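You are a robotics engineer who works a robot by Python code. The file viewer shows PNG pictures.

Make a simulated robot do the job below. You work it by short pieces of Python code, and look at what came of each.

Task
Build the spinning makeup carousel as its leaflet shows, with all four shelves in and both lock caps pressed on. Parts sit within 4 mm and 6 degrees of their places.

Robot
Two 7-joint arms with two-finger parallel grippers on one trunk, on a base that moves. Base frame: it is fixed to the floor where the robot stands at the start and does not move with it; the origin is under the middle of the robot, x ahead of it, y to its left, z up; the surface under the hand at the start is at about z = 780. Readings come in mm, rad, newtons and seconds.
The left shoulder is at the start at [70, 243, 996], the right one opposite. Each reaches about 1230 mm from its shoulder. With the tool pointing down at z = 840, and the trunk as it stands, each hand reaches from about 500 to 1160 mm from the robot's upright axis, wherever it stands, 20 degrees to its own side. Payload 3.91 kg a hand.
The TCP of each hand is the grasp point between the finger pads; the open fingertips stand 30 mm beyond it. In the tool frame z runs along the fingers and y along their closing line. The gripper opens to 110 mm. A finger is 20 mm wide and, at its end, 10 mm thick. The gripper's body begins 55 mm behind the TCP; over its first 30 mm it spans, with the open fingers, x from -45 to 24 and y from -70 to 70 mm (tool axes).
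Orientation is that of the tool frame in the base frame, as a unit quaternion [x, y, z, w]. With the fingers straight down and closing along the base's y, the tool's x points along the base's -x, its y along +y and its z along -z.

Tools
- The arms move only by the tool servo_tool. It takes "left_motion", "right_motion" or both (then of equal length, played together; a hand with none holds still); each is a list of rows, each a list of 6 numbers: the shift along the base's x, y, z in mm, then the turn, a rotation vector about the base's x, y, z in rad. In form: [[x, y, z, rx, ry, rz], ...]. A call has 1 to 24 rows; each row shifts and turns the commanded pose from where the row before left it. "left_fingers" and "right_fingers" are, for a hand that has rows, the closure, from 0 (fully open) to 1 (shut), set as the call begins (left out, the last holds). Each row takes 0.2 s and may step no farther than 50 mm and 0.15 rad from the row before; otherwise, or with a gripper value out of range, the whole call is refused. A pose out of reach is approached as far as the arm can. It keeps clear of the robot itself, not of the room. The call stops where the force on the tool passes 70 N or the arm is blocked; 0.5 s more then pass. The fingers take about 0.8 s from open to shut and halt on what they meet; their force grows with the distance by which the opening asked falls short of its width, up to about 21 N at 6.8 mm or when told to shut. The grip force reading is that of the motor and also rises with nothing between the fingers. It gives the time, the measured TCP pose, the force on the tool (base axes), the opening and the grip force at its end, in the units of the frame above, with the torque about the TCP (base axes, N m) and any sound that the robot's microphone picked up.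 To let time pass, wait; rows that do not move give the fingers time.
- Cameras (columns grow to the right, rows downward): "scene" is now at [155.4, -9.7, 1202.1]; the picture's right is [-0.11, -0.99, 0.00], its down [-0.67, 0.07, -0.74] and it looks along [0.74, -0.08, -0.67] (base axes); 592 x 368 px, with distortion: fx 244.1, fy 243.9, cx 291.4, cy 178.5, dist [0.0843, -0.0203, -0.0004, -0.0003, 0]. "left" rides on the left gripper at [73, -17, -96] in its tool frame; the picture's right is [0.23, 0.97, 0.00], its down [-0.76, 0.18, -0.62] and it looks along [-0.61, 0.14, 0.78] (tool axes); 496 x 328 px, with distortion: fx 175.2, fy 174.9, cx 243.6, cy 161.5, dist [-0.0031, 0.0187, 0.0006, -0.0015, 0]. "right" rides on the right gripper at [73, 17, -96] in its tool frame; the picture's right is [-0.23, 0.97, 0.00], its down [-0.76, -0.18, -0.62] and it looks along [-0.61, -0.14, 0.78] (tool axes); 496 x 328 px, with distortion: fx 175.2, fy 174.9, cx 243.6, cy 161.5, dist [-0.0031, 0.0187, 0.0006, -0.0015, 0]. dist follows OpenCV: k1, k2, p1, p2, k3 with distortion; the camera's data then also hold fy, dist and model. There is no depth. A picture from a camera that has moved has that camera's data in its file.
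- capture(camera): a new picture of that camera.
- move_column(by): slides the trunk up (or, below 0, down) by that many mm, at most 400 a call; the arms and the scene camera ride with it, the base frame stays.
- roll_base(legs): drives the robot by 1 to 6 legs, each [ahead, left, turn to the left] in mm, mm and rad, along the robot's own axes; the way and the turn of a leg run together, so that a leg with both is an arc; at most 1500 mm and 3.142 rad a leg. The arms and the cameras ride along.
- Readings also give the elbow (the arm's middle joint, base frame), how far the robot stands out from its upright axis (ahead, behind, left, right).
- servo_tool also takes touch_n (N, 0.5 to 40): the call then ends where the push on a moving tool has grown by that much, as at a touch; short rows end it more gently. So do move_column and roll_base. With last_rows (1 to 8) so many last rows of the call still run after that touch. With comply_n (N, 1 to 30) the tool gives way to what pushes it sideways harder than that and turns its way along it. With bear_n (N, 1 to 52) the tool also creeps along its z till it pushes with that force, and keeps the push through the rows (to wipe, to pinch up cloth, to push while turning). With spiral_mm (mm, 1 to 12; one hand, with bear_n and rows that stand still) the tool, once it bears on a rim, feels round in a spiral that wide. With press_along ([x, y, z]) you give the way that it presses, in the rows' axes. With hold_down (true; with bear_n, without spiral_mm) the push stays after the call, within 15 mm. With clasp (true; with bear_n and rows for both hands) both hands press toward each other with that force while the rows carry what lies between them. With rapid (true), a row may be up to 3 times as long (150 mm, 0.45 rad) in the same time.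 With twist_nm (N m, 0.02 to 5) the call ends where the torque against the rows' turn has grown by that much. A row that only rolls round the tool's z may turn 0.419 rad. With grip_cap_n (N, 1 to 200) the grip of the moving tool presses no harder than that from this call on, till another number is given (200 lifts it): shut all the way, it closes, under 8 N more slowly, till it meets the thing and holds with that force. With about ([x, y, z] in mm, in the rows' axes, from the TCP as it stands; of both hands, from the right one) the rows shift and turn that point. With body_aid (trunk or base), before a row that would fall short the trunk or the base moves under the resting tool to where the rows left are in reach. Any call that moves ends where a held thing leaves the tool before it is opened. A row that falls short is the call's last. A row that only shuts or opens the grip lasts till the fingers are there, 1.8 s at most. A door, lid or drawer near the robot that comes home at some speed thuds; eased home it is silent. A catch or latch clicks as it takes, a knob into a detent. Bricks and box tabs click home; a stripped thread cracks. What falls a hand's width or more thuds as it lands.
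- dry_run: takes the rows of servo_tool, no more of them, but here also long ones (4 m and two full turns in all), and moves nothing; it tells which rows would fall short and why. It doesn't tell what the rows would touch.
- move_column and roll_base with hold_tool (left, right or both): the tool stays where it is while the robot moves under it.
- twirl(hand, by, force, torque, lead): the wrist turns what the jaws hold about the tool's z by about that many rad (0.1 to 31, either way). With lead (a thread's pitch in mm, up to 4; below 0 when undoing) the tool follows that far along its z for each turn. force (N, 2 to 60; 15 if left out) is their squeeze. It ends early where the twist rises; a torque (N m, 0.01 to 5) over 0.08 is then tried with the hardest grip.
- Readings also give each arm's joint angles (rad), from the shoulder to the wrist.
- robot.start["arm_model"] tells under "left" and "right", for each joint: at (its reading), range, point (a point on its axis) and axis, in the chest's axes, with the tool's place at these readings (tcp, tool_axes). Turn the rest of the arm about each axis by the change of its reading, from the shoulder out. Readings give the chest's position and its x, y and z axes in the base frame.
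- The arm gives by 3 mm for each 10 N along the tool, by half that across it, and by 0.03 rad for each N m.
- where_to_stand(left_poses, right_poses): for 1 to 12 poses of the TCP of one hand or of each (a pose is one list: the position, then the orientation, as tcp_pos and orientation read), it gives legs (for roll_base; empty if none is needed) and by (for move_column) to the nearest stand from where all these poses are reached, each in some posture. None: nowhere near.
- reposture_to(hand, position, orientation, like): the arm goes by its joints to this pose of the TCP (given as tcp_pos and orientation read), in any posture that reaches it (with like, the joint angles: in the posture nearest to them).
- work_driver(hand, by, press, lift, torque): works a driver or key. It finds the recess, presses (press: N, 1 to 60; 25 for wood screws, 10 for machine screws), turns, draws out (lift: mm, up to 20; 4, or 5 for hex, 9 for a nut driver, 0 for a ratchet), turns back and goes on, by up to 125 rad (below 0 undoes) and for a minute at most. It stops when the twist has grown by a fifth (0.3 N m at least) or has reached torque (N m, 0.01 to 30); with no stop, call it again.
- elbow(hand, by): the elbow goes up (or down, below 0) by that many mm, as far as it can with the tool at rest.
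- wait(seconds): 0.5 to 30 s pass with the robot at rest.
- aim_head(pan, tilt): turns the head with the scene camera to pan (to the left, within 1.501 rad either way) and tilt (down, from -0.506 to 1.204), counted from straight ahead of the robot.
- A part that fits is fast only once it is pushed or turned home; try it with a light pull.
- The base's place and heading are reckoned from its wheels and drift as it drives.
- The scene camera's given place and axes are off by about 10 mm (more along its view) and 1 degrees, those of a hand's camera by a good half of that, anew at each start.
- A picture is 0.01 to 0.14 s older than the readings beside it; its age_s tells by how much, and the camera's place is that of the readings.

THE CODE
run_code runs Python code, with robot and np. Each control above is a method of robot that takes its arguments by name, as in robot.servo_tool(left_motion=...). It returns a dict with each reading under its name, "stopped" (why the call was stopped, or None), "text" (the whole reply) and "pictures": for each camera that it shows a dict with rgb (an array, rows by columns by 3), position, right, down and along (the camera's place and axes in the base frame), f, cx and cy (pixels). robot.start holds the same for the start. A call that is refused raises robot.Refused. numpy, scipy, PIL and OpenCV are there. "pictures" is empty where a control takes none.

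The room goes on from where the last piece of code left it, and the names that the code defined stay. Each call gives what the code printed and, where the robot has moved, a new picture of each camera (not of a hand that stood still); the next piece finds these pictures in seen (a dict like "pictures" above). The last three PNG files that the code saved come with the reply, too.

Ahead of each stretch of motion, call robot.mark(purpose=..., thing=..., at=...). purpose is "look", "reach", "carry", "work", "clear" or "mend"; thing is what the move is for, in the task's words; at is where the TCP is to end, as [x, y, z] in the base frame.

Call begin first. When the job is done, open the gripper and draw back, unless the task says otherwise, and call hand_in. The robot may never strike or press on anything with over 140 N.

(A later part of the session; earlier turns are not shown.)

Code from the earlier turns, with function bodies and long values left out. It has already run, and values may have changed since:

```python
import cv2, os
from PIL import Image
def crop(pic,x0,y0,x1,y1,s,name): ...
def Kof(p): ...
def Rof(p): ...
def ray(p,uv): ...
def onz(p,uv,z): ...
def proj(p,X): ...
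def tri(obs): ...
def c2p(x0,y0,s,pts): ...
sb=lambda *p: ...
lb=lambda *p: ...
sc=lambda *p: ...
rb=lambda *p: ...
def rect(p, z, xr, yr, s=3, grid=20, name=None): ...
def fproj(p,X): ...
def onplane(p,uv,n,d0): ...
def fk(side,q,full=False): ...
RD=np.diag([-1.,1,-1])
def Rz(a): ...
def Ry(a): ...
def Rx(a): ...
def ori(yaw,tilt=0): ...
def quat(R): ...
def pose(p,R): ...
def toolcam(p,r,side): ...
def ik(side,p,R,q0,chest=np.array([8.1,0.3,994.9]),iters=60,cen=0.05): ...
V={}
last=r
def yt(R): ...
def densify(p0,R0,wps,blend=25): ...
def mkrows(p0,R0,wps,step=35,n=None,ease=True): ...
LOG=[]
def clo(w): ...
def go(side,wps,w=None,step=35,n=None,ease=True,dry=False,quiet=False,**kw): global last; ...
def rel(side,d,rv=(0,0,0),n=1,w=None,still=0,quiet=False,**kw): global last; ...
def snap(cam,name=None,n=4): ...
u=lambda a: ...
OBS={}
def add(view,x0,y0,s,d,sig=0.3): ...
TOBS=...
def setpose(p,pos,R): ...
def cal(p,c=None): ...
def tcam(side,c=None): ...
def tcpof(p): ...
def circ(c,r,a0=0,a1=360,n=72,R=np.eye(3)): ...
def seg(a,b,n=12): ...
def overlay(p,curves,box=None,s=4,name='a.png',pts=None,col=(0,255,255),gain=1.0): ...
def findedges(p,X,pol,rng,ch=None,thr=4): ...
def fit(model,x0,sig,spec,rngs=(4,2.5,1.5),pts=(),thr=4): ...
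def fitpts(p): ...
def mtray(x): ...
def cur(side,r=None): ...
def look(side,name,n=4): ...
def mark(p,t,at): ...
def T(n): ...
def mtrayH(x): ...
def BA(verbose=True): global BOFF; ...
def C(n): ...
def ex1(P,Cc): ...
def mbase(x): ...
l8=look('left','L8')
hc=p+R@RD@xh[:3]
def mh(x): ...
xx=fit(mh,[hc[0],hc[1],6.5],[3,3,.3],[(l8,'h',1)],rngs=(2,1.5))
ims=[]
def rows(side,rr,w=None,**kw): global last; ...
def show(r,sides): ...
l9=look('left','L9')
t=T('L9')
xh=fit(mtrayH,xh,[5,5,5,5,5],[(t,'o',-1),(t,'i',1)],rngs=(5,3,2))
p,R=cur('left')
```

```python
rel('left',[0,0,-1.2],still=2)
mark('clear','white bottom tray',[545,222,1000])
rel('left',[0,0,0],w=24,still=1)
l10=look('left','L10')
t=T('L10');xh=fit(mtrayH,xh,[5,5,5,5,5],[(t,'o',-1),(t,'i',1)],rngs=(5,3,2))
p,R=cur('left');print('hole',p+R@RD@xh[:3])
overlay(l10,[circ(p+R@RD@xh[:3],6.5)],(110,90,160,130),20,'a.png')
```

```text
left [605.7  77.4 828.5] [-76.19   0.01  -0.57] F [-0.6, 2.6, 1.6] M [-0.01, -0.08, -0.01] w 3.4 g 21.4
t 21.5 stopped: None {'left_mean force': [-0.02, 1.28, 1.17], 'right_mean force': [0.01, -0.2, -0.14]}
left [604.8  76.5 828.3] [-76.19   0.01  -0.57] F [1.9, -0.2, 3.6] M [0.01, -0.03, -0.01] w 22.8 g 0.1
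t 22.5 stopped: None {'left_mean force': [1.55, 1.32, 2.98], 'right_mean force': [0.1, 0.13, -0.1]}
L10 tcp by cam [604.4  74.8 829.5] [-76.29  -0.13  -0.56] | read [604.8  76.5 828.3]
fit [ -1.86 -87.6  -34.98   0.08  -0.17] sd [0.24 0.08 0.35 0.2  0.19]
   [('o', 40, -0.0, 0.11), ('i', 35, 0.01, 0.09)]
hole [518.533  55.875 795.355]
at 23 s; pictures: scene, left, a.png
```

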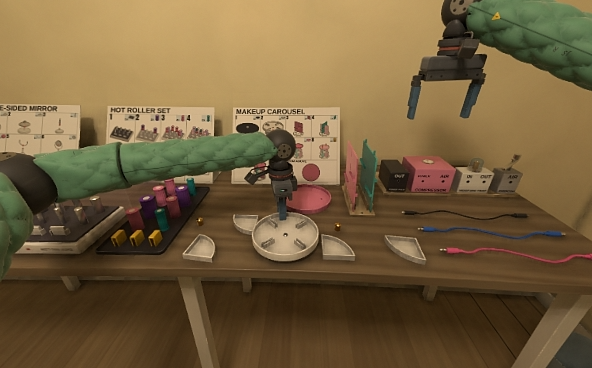

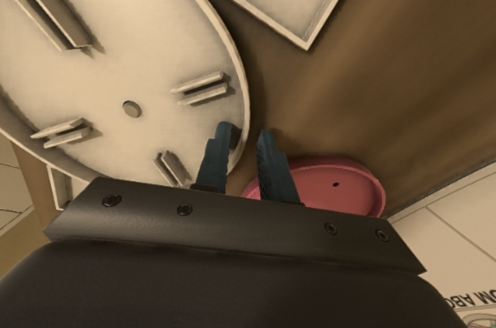

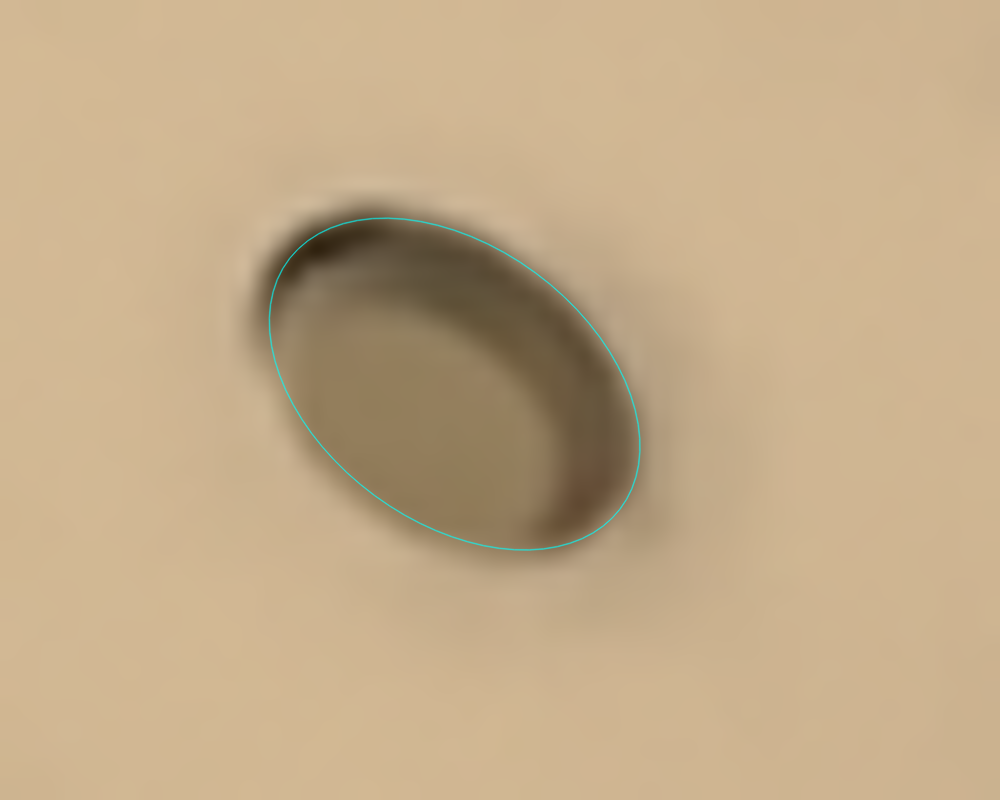

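```python
def go2(wl,wr,n,lw=None,rw=None,dry=False,**kw):
    global last
    a={'left_motion':mkrows(*cur('left'),wl,n=n),'right_motion':mkrows(*cur('right'),wr,n=n)}
    if dry: print(robot.dry_run(**a)['text']);return
    if lw is not None:a['left_fingers']=clo(lw)
    if rw is not None:a['right_fingers']=clo(rw)
    last=robot.servo_tool(**a,**kw);LOG.append({k:v for k,v in last.items() if k!='pictures'});show(last,['left','right'])
p0=cur('left')[0]
wl=[(p0+[0,0,45],None),([545,222,1000],ori(-25))];wr=[([728,-145,1050],ori(0.6)),([733.5,-138.6,1020],None)]
go2(wl,wr,12,dry=True)
mark('reach','pink panel',[733.5,-138.6,957])
go2(wl,wr,12,rw=30)
l11=look('left','L11');r3=look('right','R3');snap('scene','S11')
crop(V['L11'],0,0,496,240,3,'a.png');crop(V['R3'],0,0,496,328,3,'b.png');crop(V['L11'],110,30,250,150,9,'c.png')
```

```text
every row is in reach
left [547.  224.5 996.8] [-25.18   0.36  -0.04] F [0.2, 0.7, -0.1] M [0.0, 0.02, 0.01] w 23.6 g 0.1
right [ 730.4 -137.7 1021.6] [ 0.92 -0.11  0.  ] F [-0.7, -0.2, -0.4] M [0.02, -0.01, 0.02] w 30.3 g 0.1
t 26.1 stopped: None {}
L11 tcp by cam [546.9 224.3 996.4] [-25.23   0.28   0.  ] | read [547.  224.5 996.8]
R3 tcp by cam [ 732.9 -138.5 1023. ] [ 0.72 -0.12  0.04] | read [ 730.4 -137.7 1021.6]
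at 26 s; pictures: scene, right, left, a.png, b.png, c.png
```

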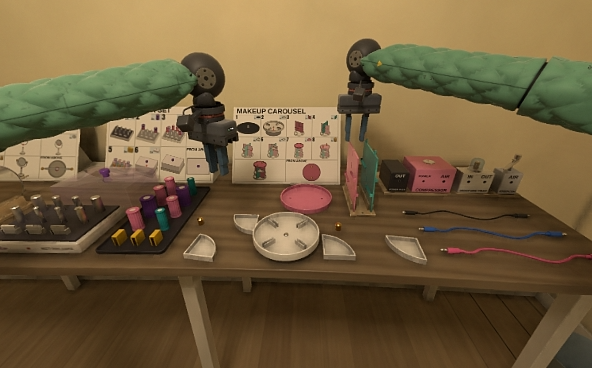

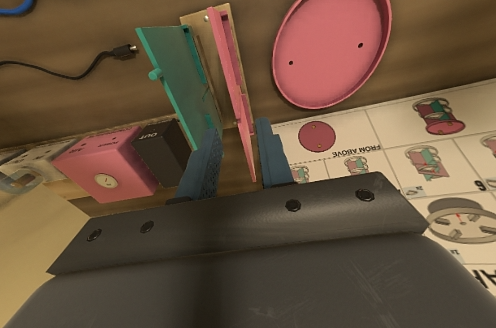

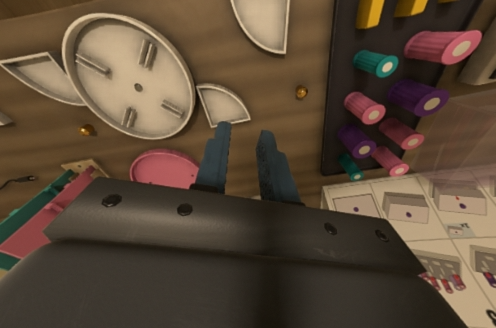

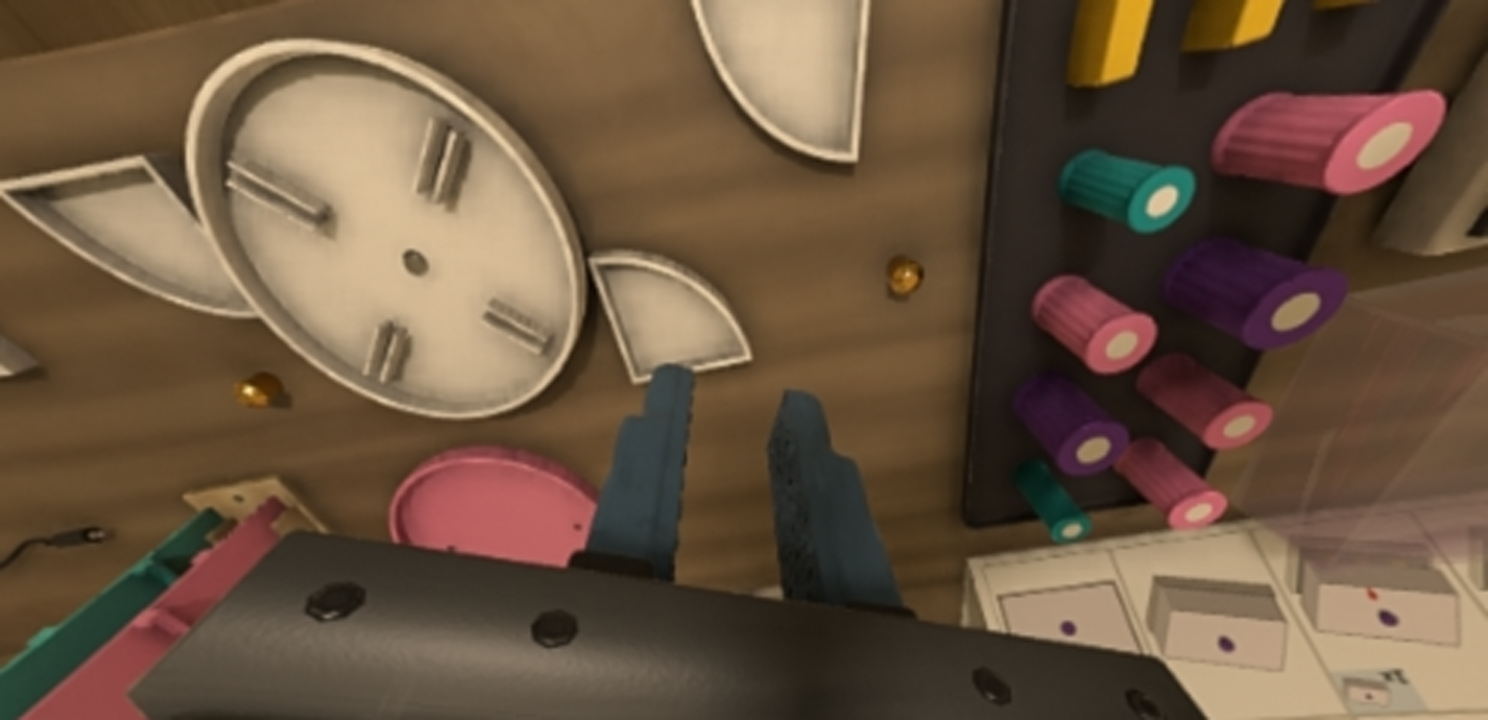

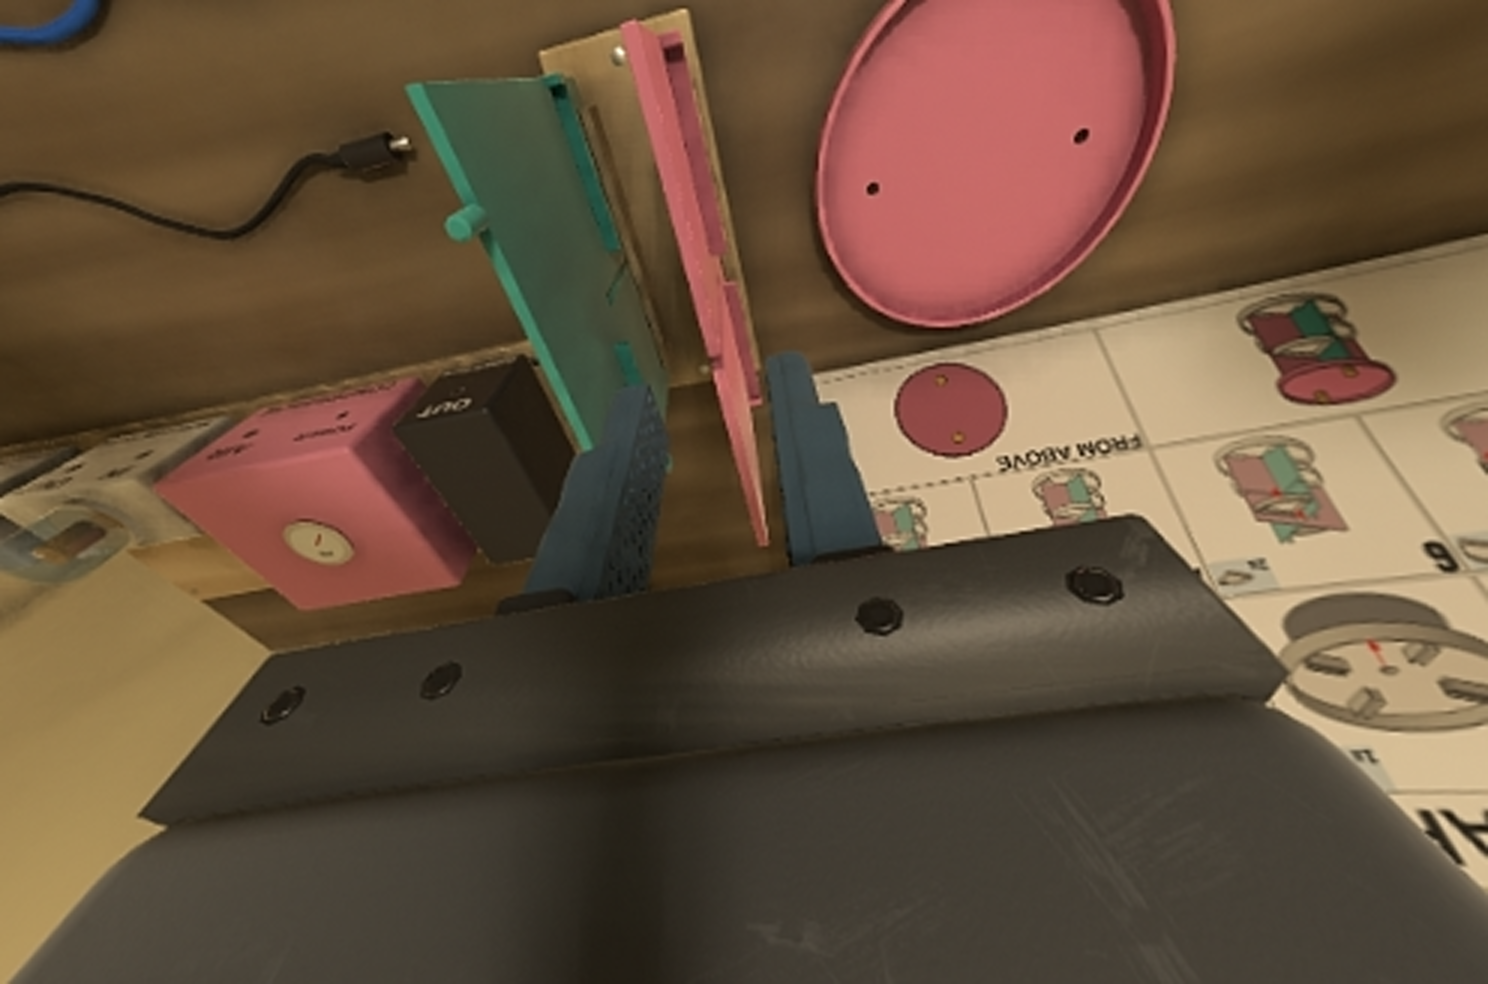

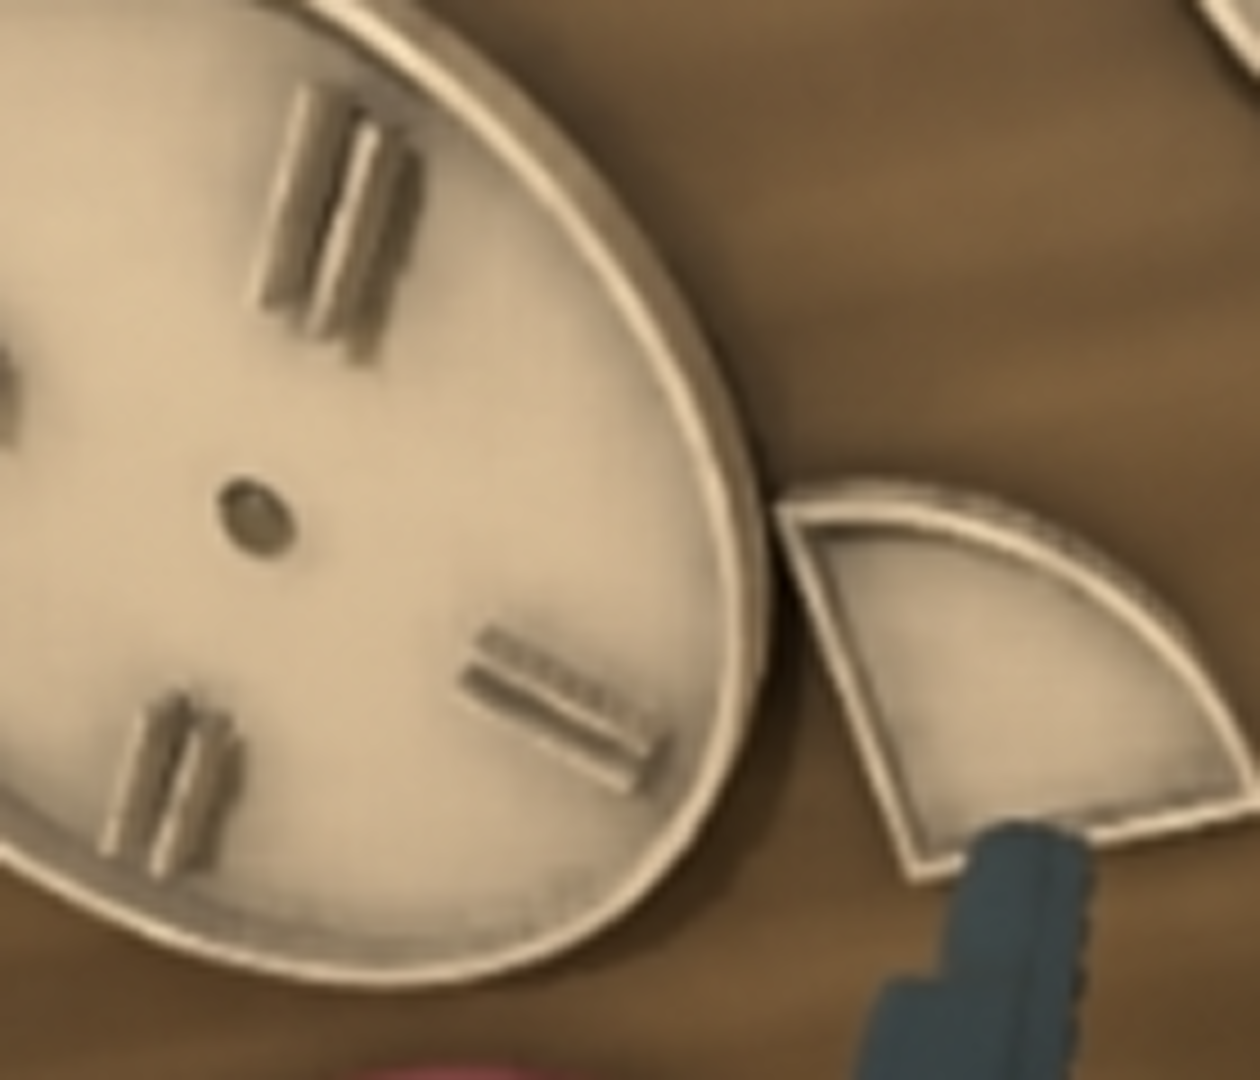

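```python
add('L11',0,0,3,{'groll':(1071,530),'proll':(1093,451),'rroll':(1197,512),'knob':(1069,628),'shA_far':(857,161),'shB_1':(751,358),'shC_apex':(143,158),'screw':(238,498),'tophL':(578,526),'rackNR':(184,498),'rackNL':(276,479)})
add('L11',110,30,9,{'shB_2':(778,503),'shB_apex':(915,882)})
add('R3',0,0,3,{'tophL':(1081,135),'tophR':(873,188),'lcapA':(941,380),'lcapB':(958,437),'lT1':(1152,450),'lT2':(1096,331),'rackNR':(540,51),'rackNL':(688,9),'screw':(620,55),'pinknear':(629,22),'greennear':(414,86),'pegnear':(459,227),'pinkfar':(764,546),'pinkslot':(716,364)})
add('L7',0,0,1,{'shB_apex':(300.3,48.8),'tophR':(331.5,177.5)},0.6)
TOBS+=[('right',(10,15,30),c2p(0,0,3,(768,360))),('right',(10,-15,30),c2p(0,0,3,(648,385)))]
BA()
l11,r3,s11=C('L11'),C('R3'),C('S11')
def mtrayW(x):
    c=np.array(x[:3]);R=Rz(x[3]);d={'o':circ(c+[0,0,14],x[4]+1.6,n=120),'m':circ(c+[0,0,14],x[4],n=120),'h':circ(c+[0,0,1],6.5,n=30)}
    for k in range(4):
        for sg in(-1,1):
            Q=R@Rz(90*k);d['g%d%s'%(k,'ab'[sg>0])]=seg(c+Q@[43,sg*x[6],x[5]],c+Q@[71,sg*x[6],x[5]],10)
    return d
GK=['g%d%s'%(k,a) for k in range(4) for a in 'ab']
xt=fit(mtrayW,[521,57,795,45,87,13,4.5],[3,3,3,3,2,1,.5],[(l11,'m','r'),(s11,'m','r'),(l11,'h',1)]+[(l11,k,'r') for k in GK],rngs=(2,1.5,1))
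overlay(l11,mtrayW(xt).values(),(50,0,210,150),7,'a.png')
crop(V['R3'],125,0,275,190,7,'b.png')
```

```text
{'scene': array([-3.093,  2.762,  1.169, -2.035, -2.846, 12.145]), 'left': array([-0.704,  0.934,  0.768,  2.589,  4.822,  3.631]), 'right': array([ 3.09 ,  2.406,  1.504, -0.155,  6.998,  5.663])} [2.517 0.019 1.686] 
sd [1.698 1.691 1.165 2.359 2.405 1.713 0.415 0.439 0.811 1.828 1.822 1.669 0.493 0.549 0.823 3.095 2.434 2.063 0.741 1.088 1.373]
L0 rms 0.31 [ 0.6  0.1 -0.6  1.2  0.2 -0.5] [('rackNL', array([-1.2,  0.6]))]
L1 rms 0.33 [-0.2  0.5 -0.3 -0.6  0.1 -0.9] [('shA_2', array([-1.3,  0.1]))]
L11 rms 0.28 [-0.1 -0.1  0.2 -0.7  1.2  1.6] []
L2 rms 0.06 [-0.3 -0.5  0.5  0.2 -0.5 -0.4] []
L3 rms 0.02 [-0.3  0.1  0.4 -0.  -0.4  0.1] []
L4 rms 0.0 [ 0.1  0.1 -0.1 -0.   0.1  0. ] []
L6 rms 0.1 [-0.2 -0.5  0.1  0.6 -0.5 -0.3] []
L7 rms 34.73 [ 0.1  0.4 -0.6 -0.5 -0.3  0.7] [('tophR', array([-52.9,  45.2]))]
R0 rms 0.2 [-0.3  0.3  0.3 -0.8 -0.4  1. ] []
R1 rms 0.24 [ 0.6  0.3  0.1 -0.9  0.9  0.1] []
R3 rms 0.26 [ 0.1 -0.8 -0.2  1.9 -0.  -1. ] []
S0 rms 0.29 [ 0.  -0.1  0.1  0.1 -0.2  0.3] [('pinkslot', array([0.8, 0. ]))]
S1 rms 0.24 [-0.1  0.1 -0.1 -0.1  0.2 -0.2] []
T0 [0.3 0.1] T1 [0.6 0.3] T2 [ 0.  -0.7] T3 [-0.9 -0.7] T4 [1.  0.5] T5 [0.3 0.2] T6 [0.4 1.2] T7 [-0.8 -0.7] T8 [0.3 1.1] T9 [-0.7  0.2] T10 [-1.7 -0.4] T11 [ 1.2 -0.8] 
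greenfar [ 815.5 -189.9  965.2] [1.  0.7 0.9]
greennear [ 651.4 -190.5  965.4] [0.6 0.6 0.9]
groll [750.9 407.5 844.8] [0.8 0.9 1.1]
knob [868.5 428.2 840.2] [2.9 1.6 2.1]
lT1 [886.3  85.1 865.2] [1.5 1.2 1.5]
lT2 [842.3  85.1 791.3] [1.4 1.2 1.7]
lcapA [850.4 -15.9 804.2] [1.3 1.  1.5]
lcapB [871.9 -16.1 841.2] [1.3 1.  1.5]
leafc [878.  -15.8 815.3] [31.7  1.3 16. ]
lx1 [929.6 -16.2 942.2] [1.6 1.4 1.5]
pegfar [ 787.5 -190.1  978.8] [0.9 0.6 0.9]
pegnear [ 678.5 -189.9  978.7] [0.6 0.6 0.9]
pin [521.6  58.4 796.7] [1.1 0.7 1.5]
pinkfar [ 815.2 -138.1  965.6] [0.9 0.6 0.9]
pinknear [ 651.  -138.9  965.3] [0.6 0.5 0.9]
pinkslot [ 733.4 -138.6  965. ] [0.7 0.6 0.9]
proll [686.1 407.1 845.2] [0.6 0.8 1.1]
rackFL [ 825.1 -133.8  785.4] [1.5 1.2 1.3]
rackNL [ 638.4 -132.2  785. ] [0.8 0.7 1.1]
rackNR [ 638.1 -206.9  785.2] [0.8 0.8 1.1]
rroll [751.8 481.  845.5] [1.1 1.6 1.4]
screw [ 647.2 -169.9  786.4] [0.8 0.7 1.1]
shA_2 [436.6 227.8 791.4] [0.7 0.8 1.1]
shA_apex [447.2 304.1 791.6] [0.8 0.8 1.1]
shA_far [523.1 293.3 791.5] [0.6 0.6 1. ]
shB_1 [614.5 224.3 791.8] [0.8 0.6 1. ]
shB_2 [538.3 147.9 791.2] [0.6 0.6 1. ]
shB_apex [614.7 147.8 791.5] [0.7 0.5 1. ]
shC_1 [531.5 -38.6 791.5] [0.9 0.8 1. ]
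shC_2 [ 456.5 -114.3  791.5] [0.8 0.9 1. ]
shC_apex [455.8 -37.8 791.4] [0.7 0.8 1. ]
shD_1 [ 536.4 -205.6  791.5] [1.5 1.1 1.1]
shD_2 [ 453.4 -274.9  791.5] [1.4 1.3 1.1]
shD_apex [ 528.5 -283.2  791.5] [1.6 1.3 1.1]
tophL [731.4  60.  782.4] [0.9 0.6 1. ]
tophR [731.5 -49.9 782.3] [0.9 0.7 1. ]
trayhole [732.4 210.  783.1] [0.7 0.6 1. ]
fit [520.3   58.57 795.33  43.85  86.45  13.58   4.47] sd [0.06 0.09 0.12 0.05 0.06 0.16 0.05]
   [('m', 114, -0.0, 0.15), ('m', 120, 0.1, 0.1), ('h', 30, -0.01, 0.12), ('g0a', 10, -0.02, 0.08), ('g0b', 10, -0.0, 0.05), ('g1a', 10, -0.11, 0.11), ('g1b', 10, -0.09, 0.09), ('g2a', 10, 0.01, 0.01), ('g2b', 10, 0.23, 0.23), ('g3a', 10, 0.05, 0.1), ('g3b', 10, 0.02, 0.02)]
at 26 s; pictures: a.png, b.png
```

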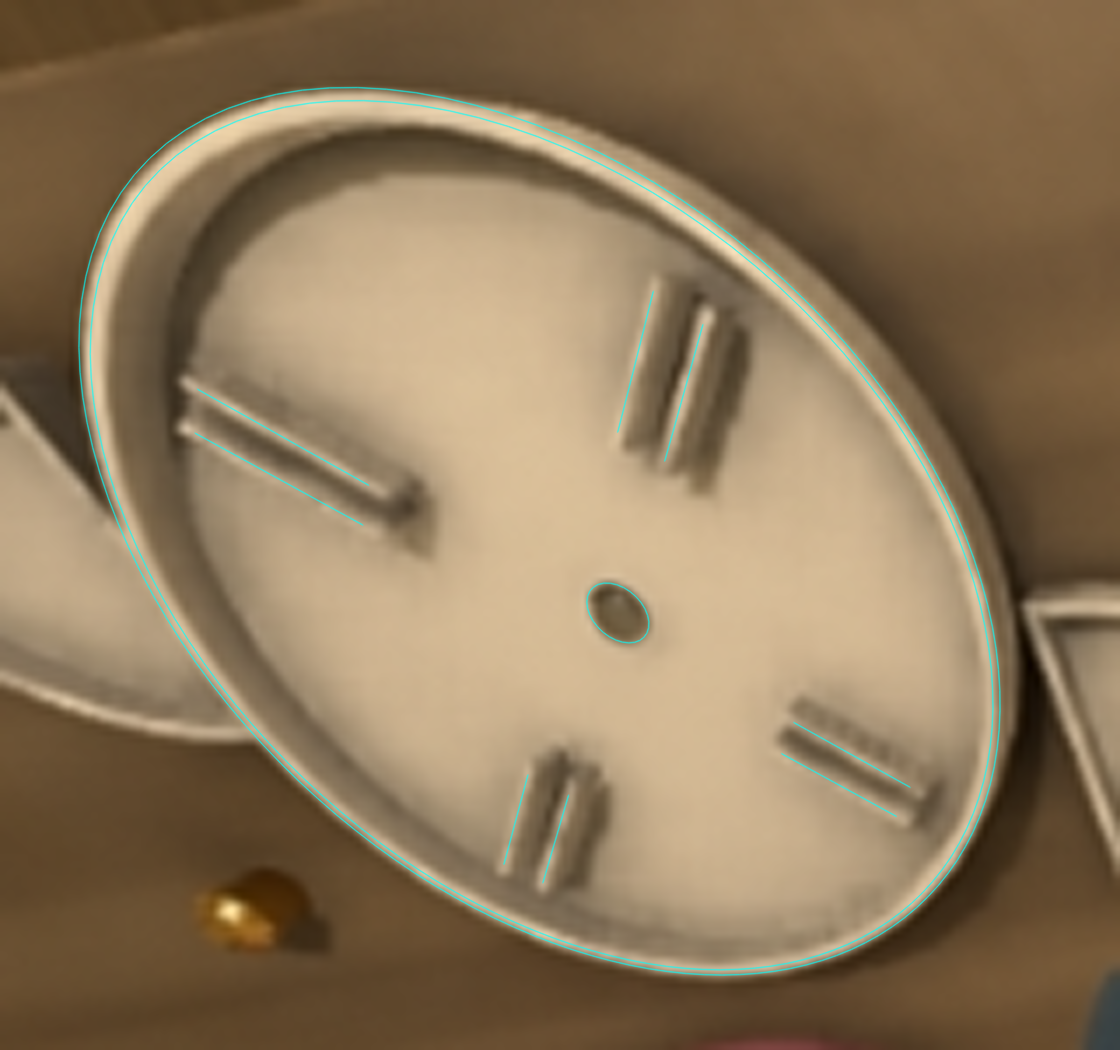

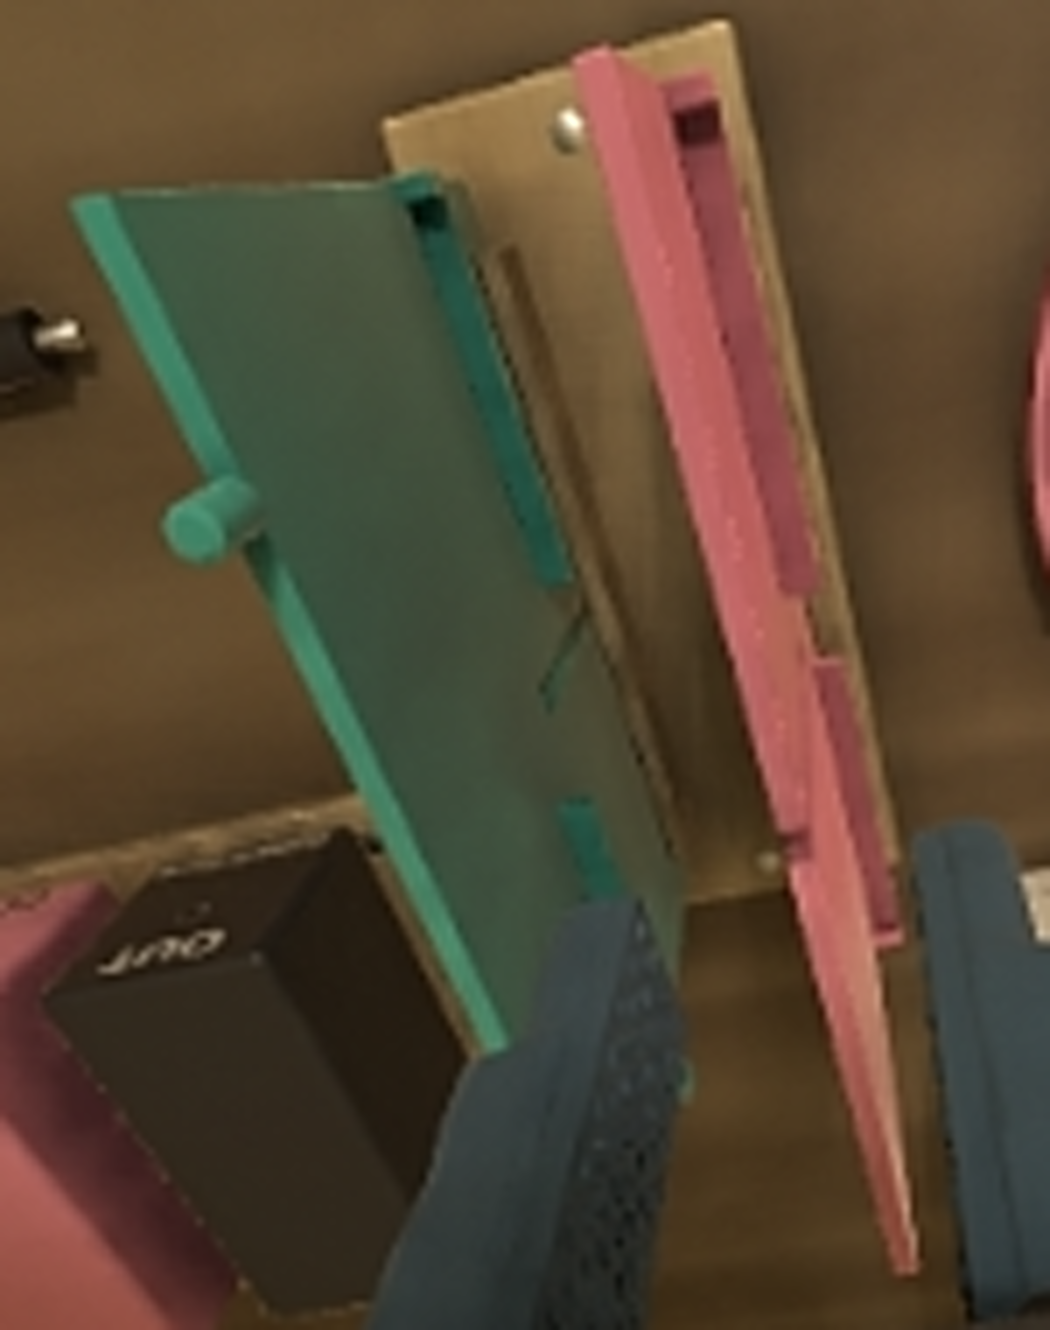

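```python
OBS[('L7','tophL')]=OBS.pop(('L7','tophR'))
go('right',[([733.2,-138.5,957],ori(0.3))],step=22,w=20)
r4=look('right','R4')
def panel(c,R):
    # c: top middle; x along panel
    f=lambda *a:np.array(c)+R@np.array(a,float);d={}
    for nm,sy in(('L',2),('R',-2)):
        d['tn'+nm]=seg(f(-80,sy,0),f(-14,sy,0),20);d['tf'+nm]=seg(f(14,sy,0),f(80,sy,0),20)
        d['bn'+nm]=seg(f(-80,sy,-180),f(-12,sy,-180),20);d['bf'+nm]=seg(f(12,sy,-180),f(80,sy,-180),20)
        d['en'+nm]=seg(f(-82,sy,-178),f(-82,sy,-2),40);d['ef'+nm]=seg(f(82,sy,-178),f(82,sy,-2),40)
        for n2,sx in(('n',-2.5),('f',2.5)):
            d['su'+n2+nm]=seg(f(sx,sy,-88),f(sx,sy,-1),20);d['sd'+n2+nm]=seg(f(sx,sy,-179),f(sx,sy,-92),20)
    return d
overlay(r4,panel([733.2,-138.5,965.3],Rz(0.3)).values(),(60,0,360,220),5,'a.png')
```

```text
right [ 731.3 -138.9  956.3] [ 0.46  0.34 -0.12] F [0.8, 0.6, 0.5] M [-0.01, -0.04, -0.01] w 19.6 g 0.0
t 27.6 stopped: None {}
R4 tcp by cam [ 732.9 -138.4  955.4] [ 0.15  0.2  -0.03] | read [ 731.3 -138.9  956.3]
at 28 s; pictures: scene, right, a.png
```

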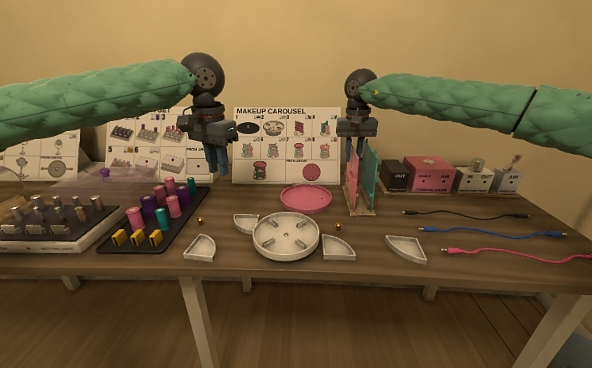

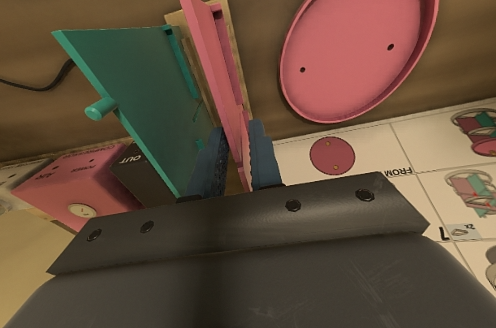

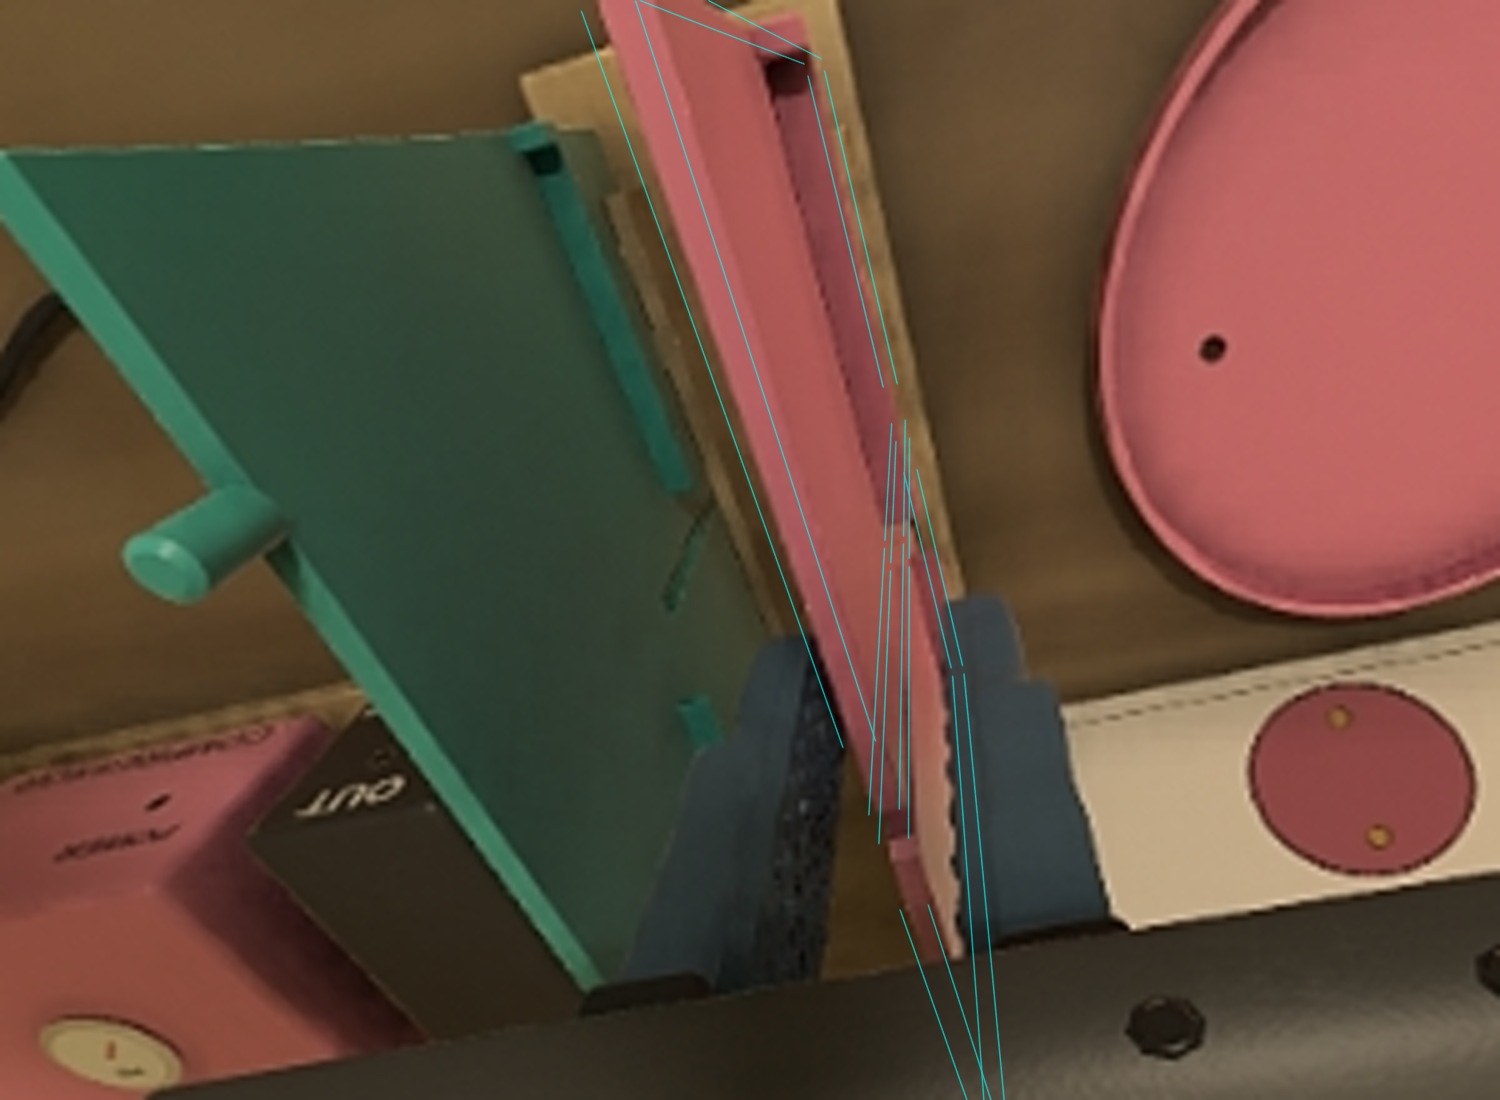

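```python
rel('right',[0,0.8,0],w=0,still=3)
r5=look('right','R5')
mark('carry','pink panel',[520.3,58.5,966])
rel('right',[0,0,50],n=5)
r6=look('right','R6')
t=T('R6');overlay(t,panel([0,0,10],np.eye(3)).values(),(150,0,330,200),6,'a.png')
crop(V['R6'],150,0,330,200,6,'b.png')
crop(snap('scene','S12'),310,100,410,230,8,'c.png')
```

```text
right [ 731.5 -139.2  956.2] [ 0.23  0.11 -1.15] F [-0.2, -3.5, 0.2] M [-0.5, 0.05, -0.04] w 3.7 g 20.6
t 28.8 stopped: None {'left_mean force': [-0.09, -0.23, -0.44], 'right_mean force': [-0.69, -3.62, -0.1]}
R5 tcp by cam [ 732.4 -138.6  956.3] [-0.02  0.1  -1.13] | read [ 731.5 -139.2  956.2]
right [ 730.5 -137.6 1007.3] [ 0.34  0.23 -0.12] F [-0.2, -0.2, -2.0] M [0.0, 0.0, 0.0] w 3.7 g 21.4
t 30.3 stopped: None {}
R6 tcp by cam [ 732. -138. 1007.] [ 0.12  0.18 -0.18] | read [ 730.5 -137.6 1007.3]
at 30 s; pictures: scene, right, a.png, b.png, c.png
```

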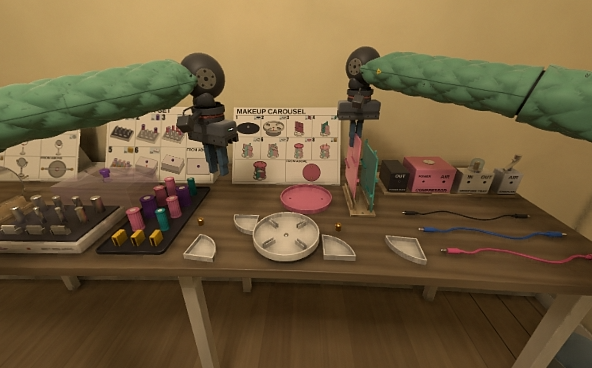

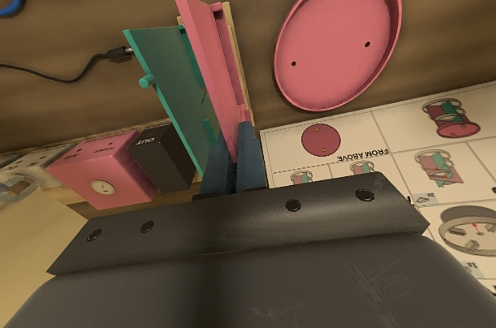

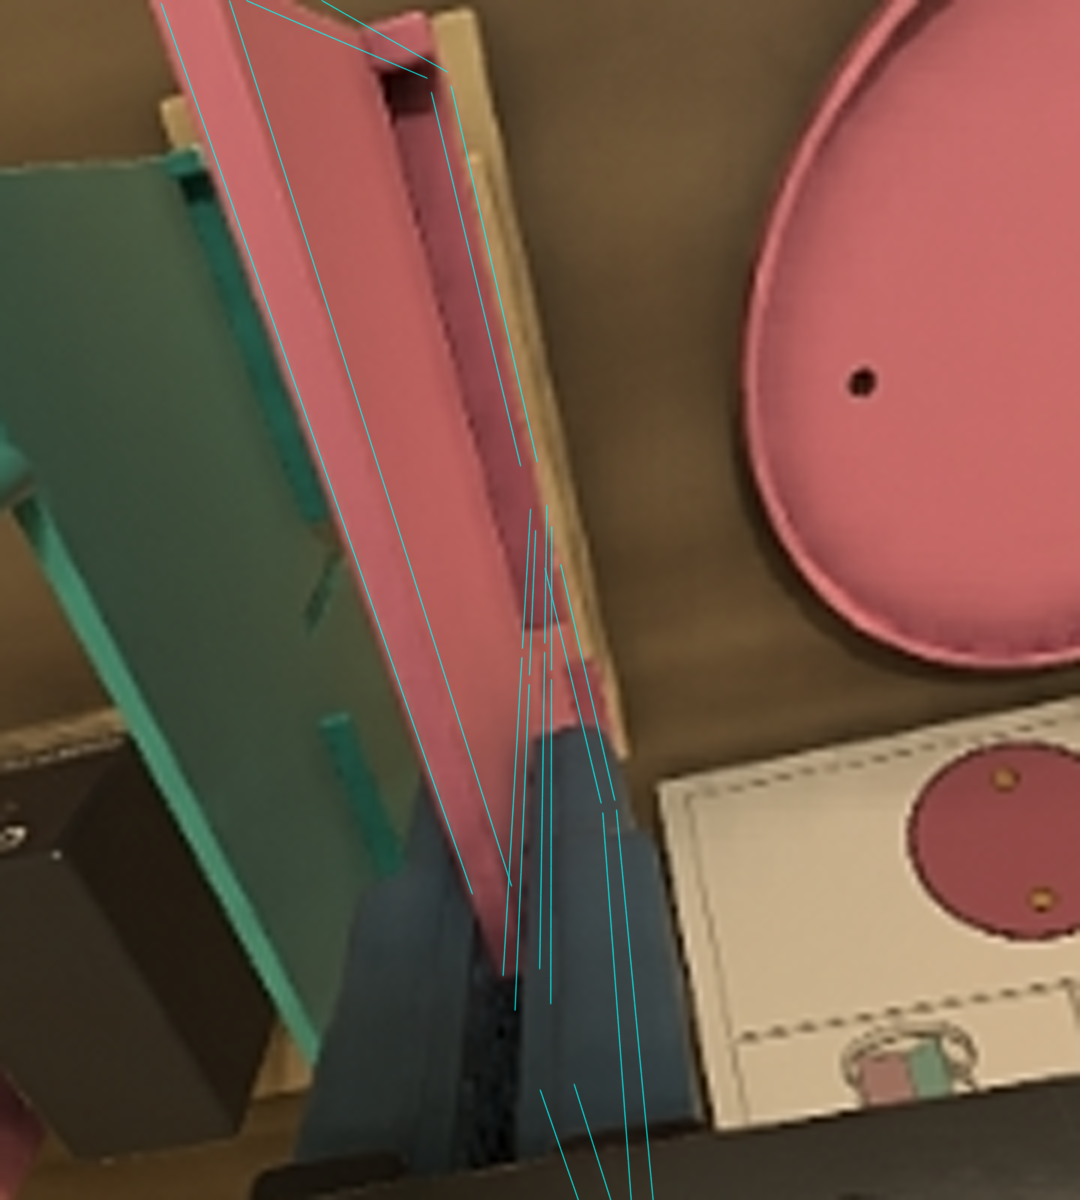

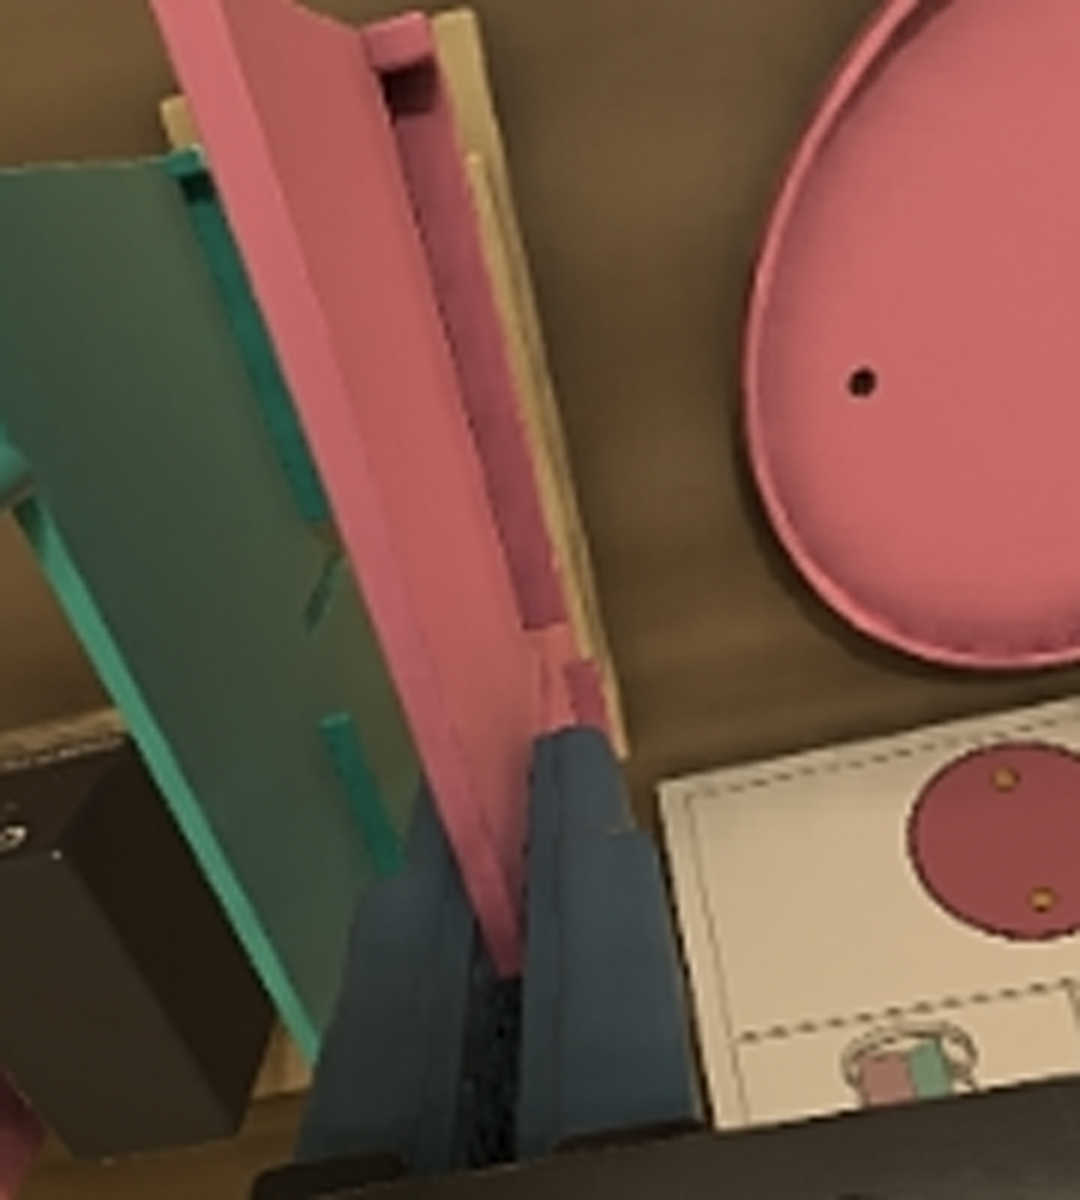

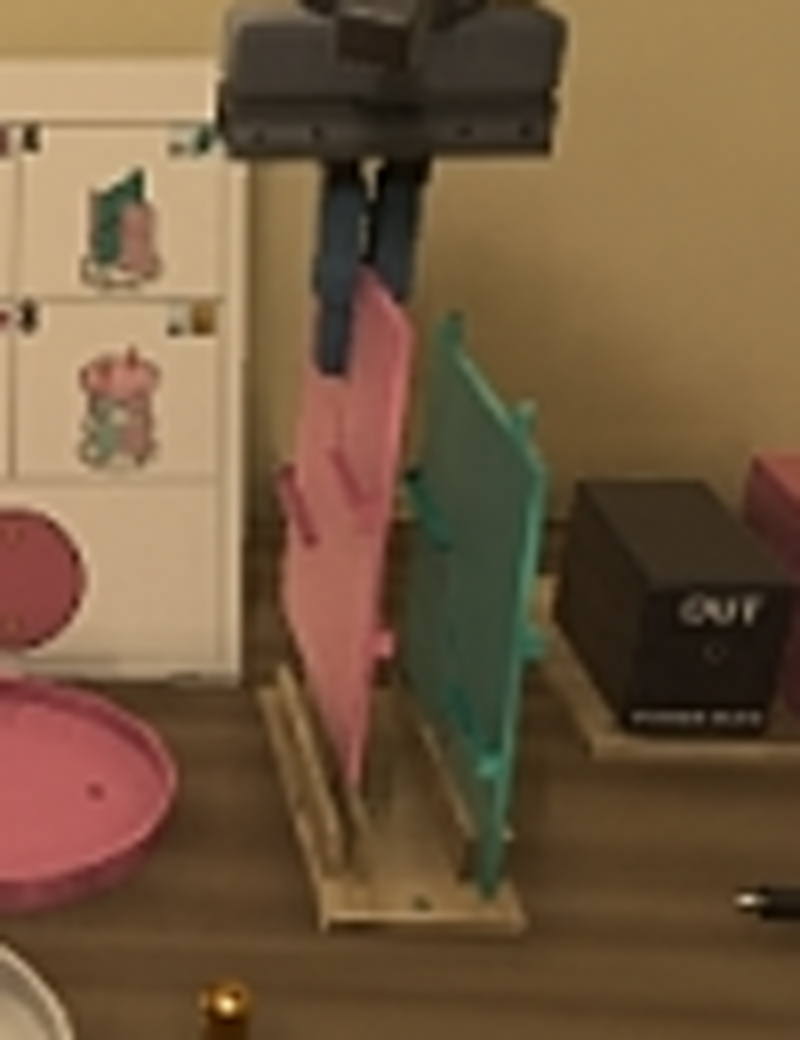

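```python
CC=np.array([520.3,58.3,0])
wp=[(CC+[18,-17,1007],ori(43.85)),(CC+[0,0,998],None),(CC+[0,0,986],None)]
go('right',wp,dry=True)
go('right',wp,step=26)
r7=look('right','R7');l12=look('left','L12');snap('scene','S13');s13=C('S13')
p,R=cur('right');Rh=R@RD
M=list(panel(p+Rh@[0,0,9.5],Rh).values())+list(mtrayW(xt).values())
overlay(l12,M,(0,0,230,200),6,'a.png');overlay(r7,M,(130,0,340,170),6,'b.png');overlay(s13,M,(235,150,335,270),9,'c.png')
```

```text
every row is in reach
right [519.1  58.6 986.5] [44.16  0.04  0.11] F [0.2, 0.0, -1.6] M [-0.01, 0.01, 0.0] w 3.7 g 20.9
t 33.5 stopped: None {}
R7 tcp by cam [520.6  59.3 985.9] [43.9   0.08 -0.  ] | read [519.1  58.6 986.5]
L12 tcp by cam [546.8 224.6 996.8] [-25.21   0.29  -0.  ] | read [546.9 224.7 997.2]
at 33 s; pictures: scene, right, a.png, b.png, c.png
```

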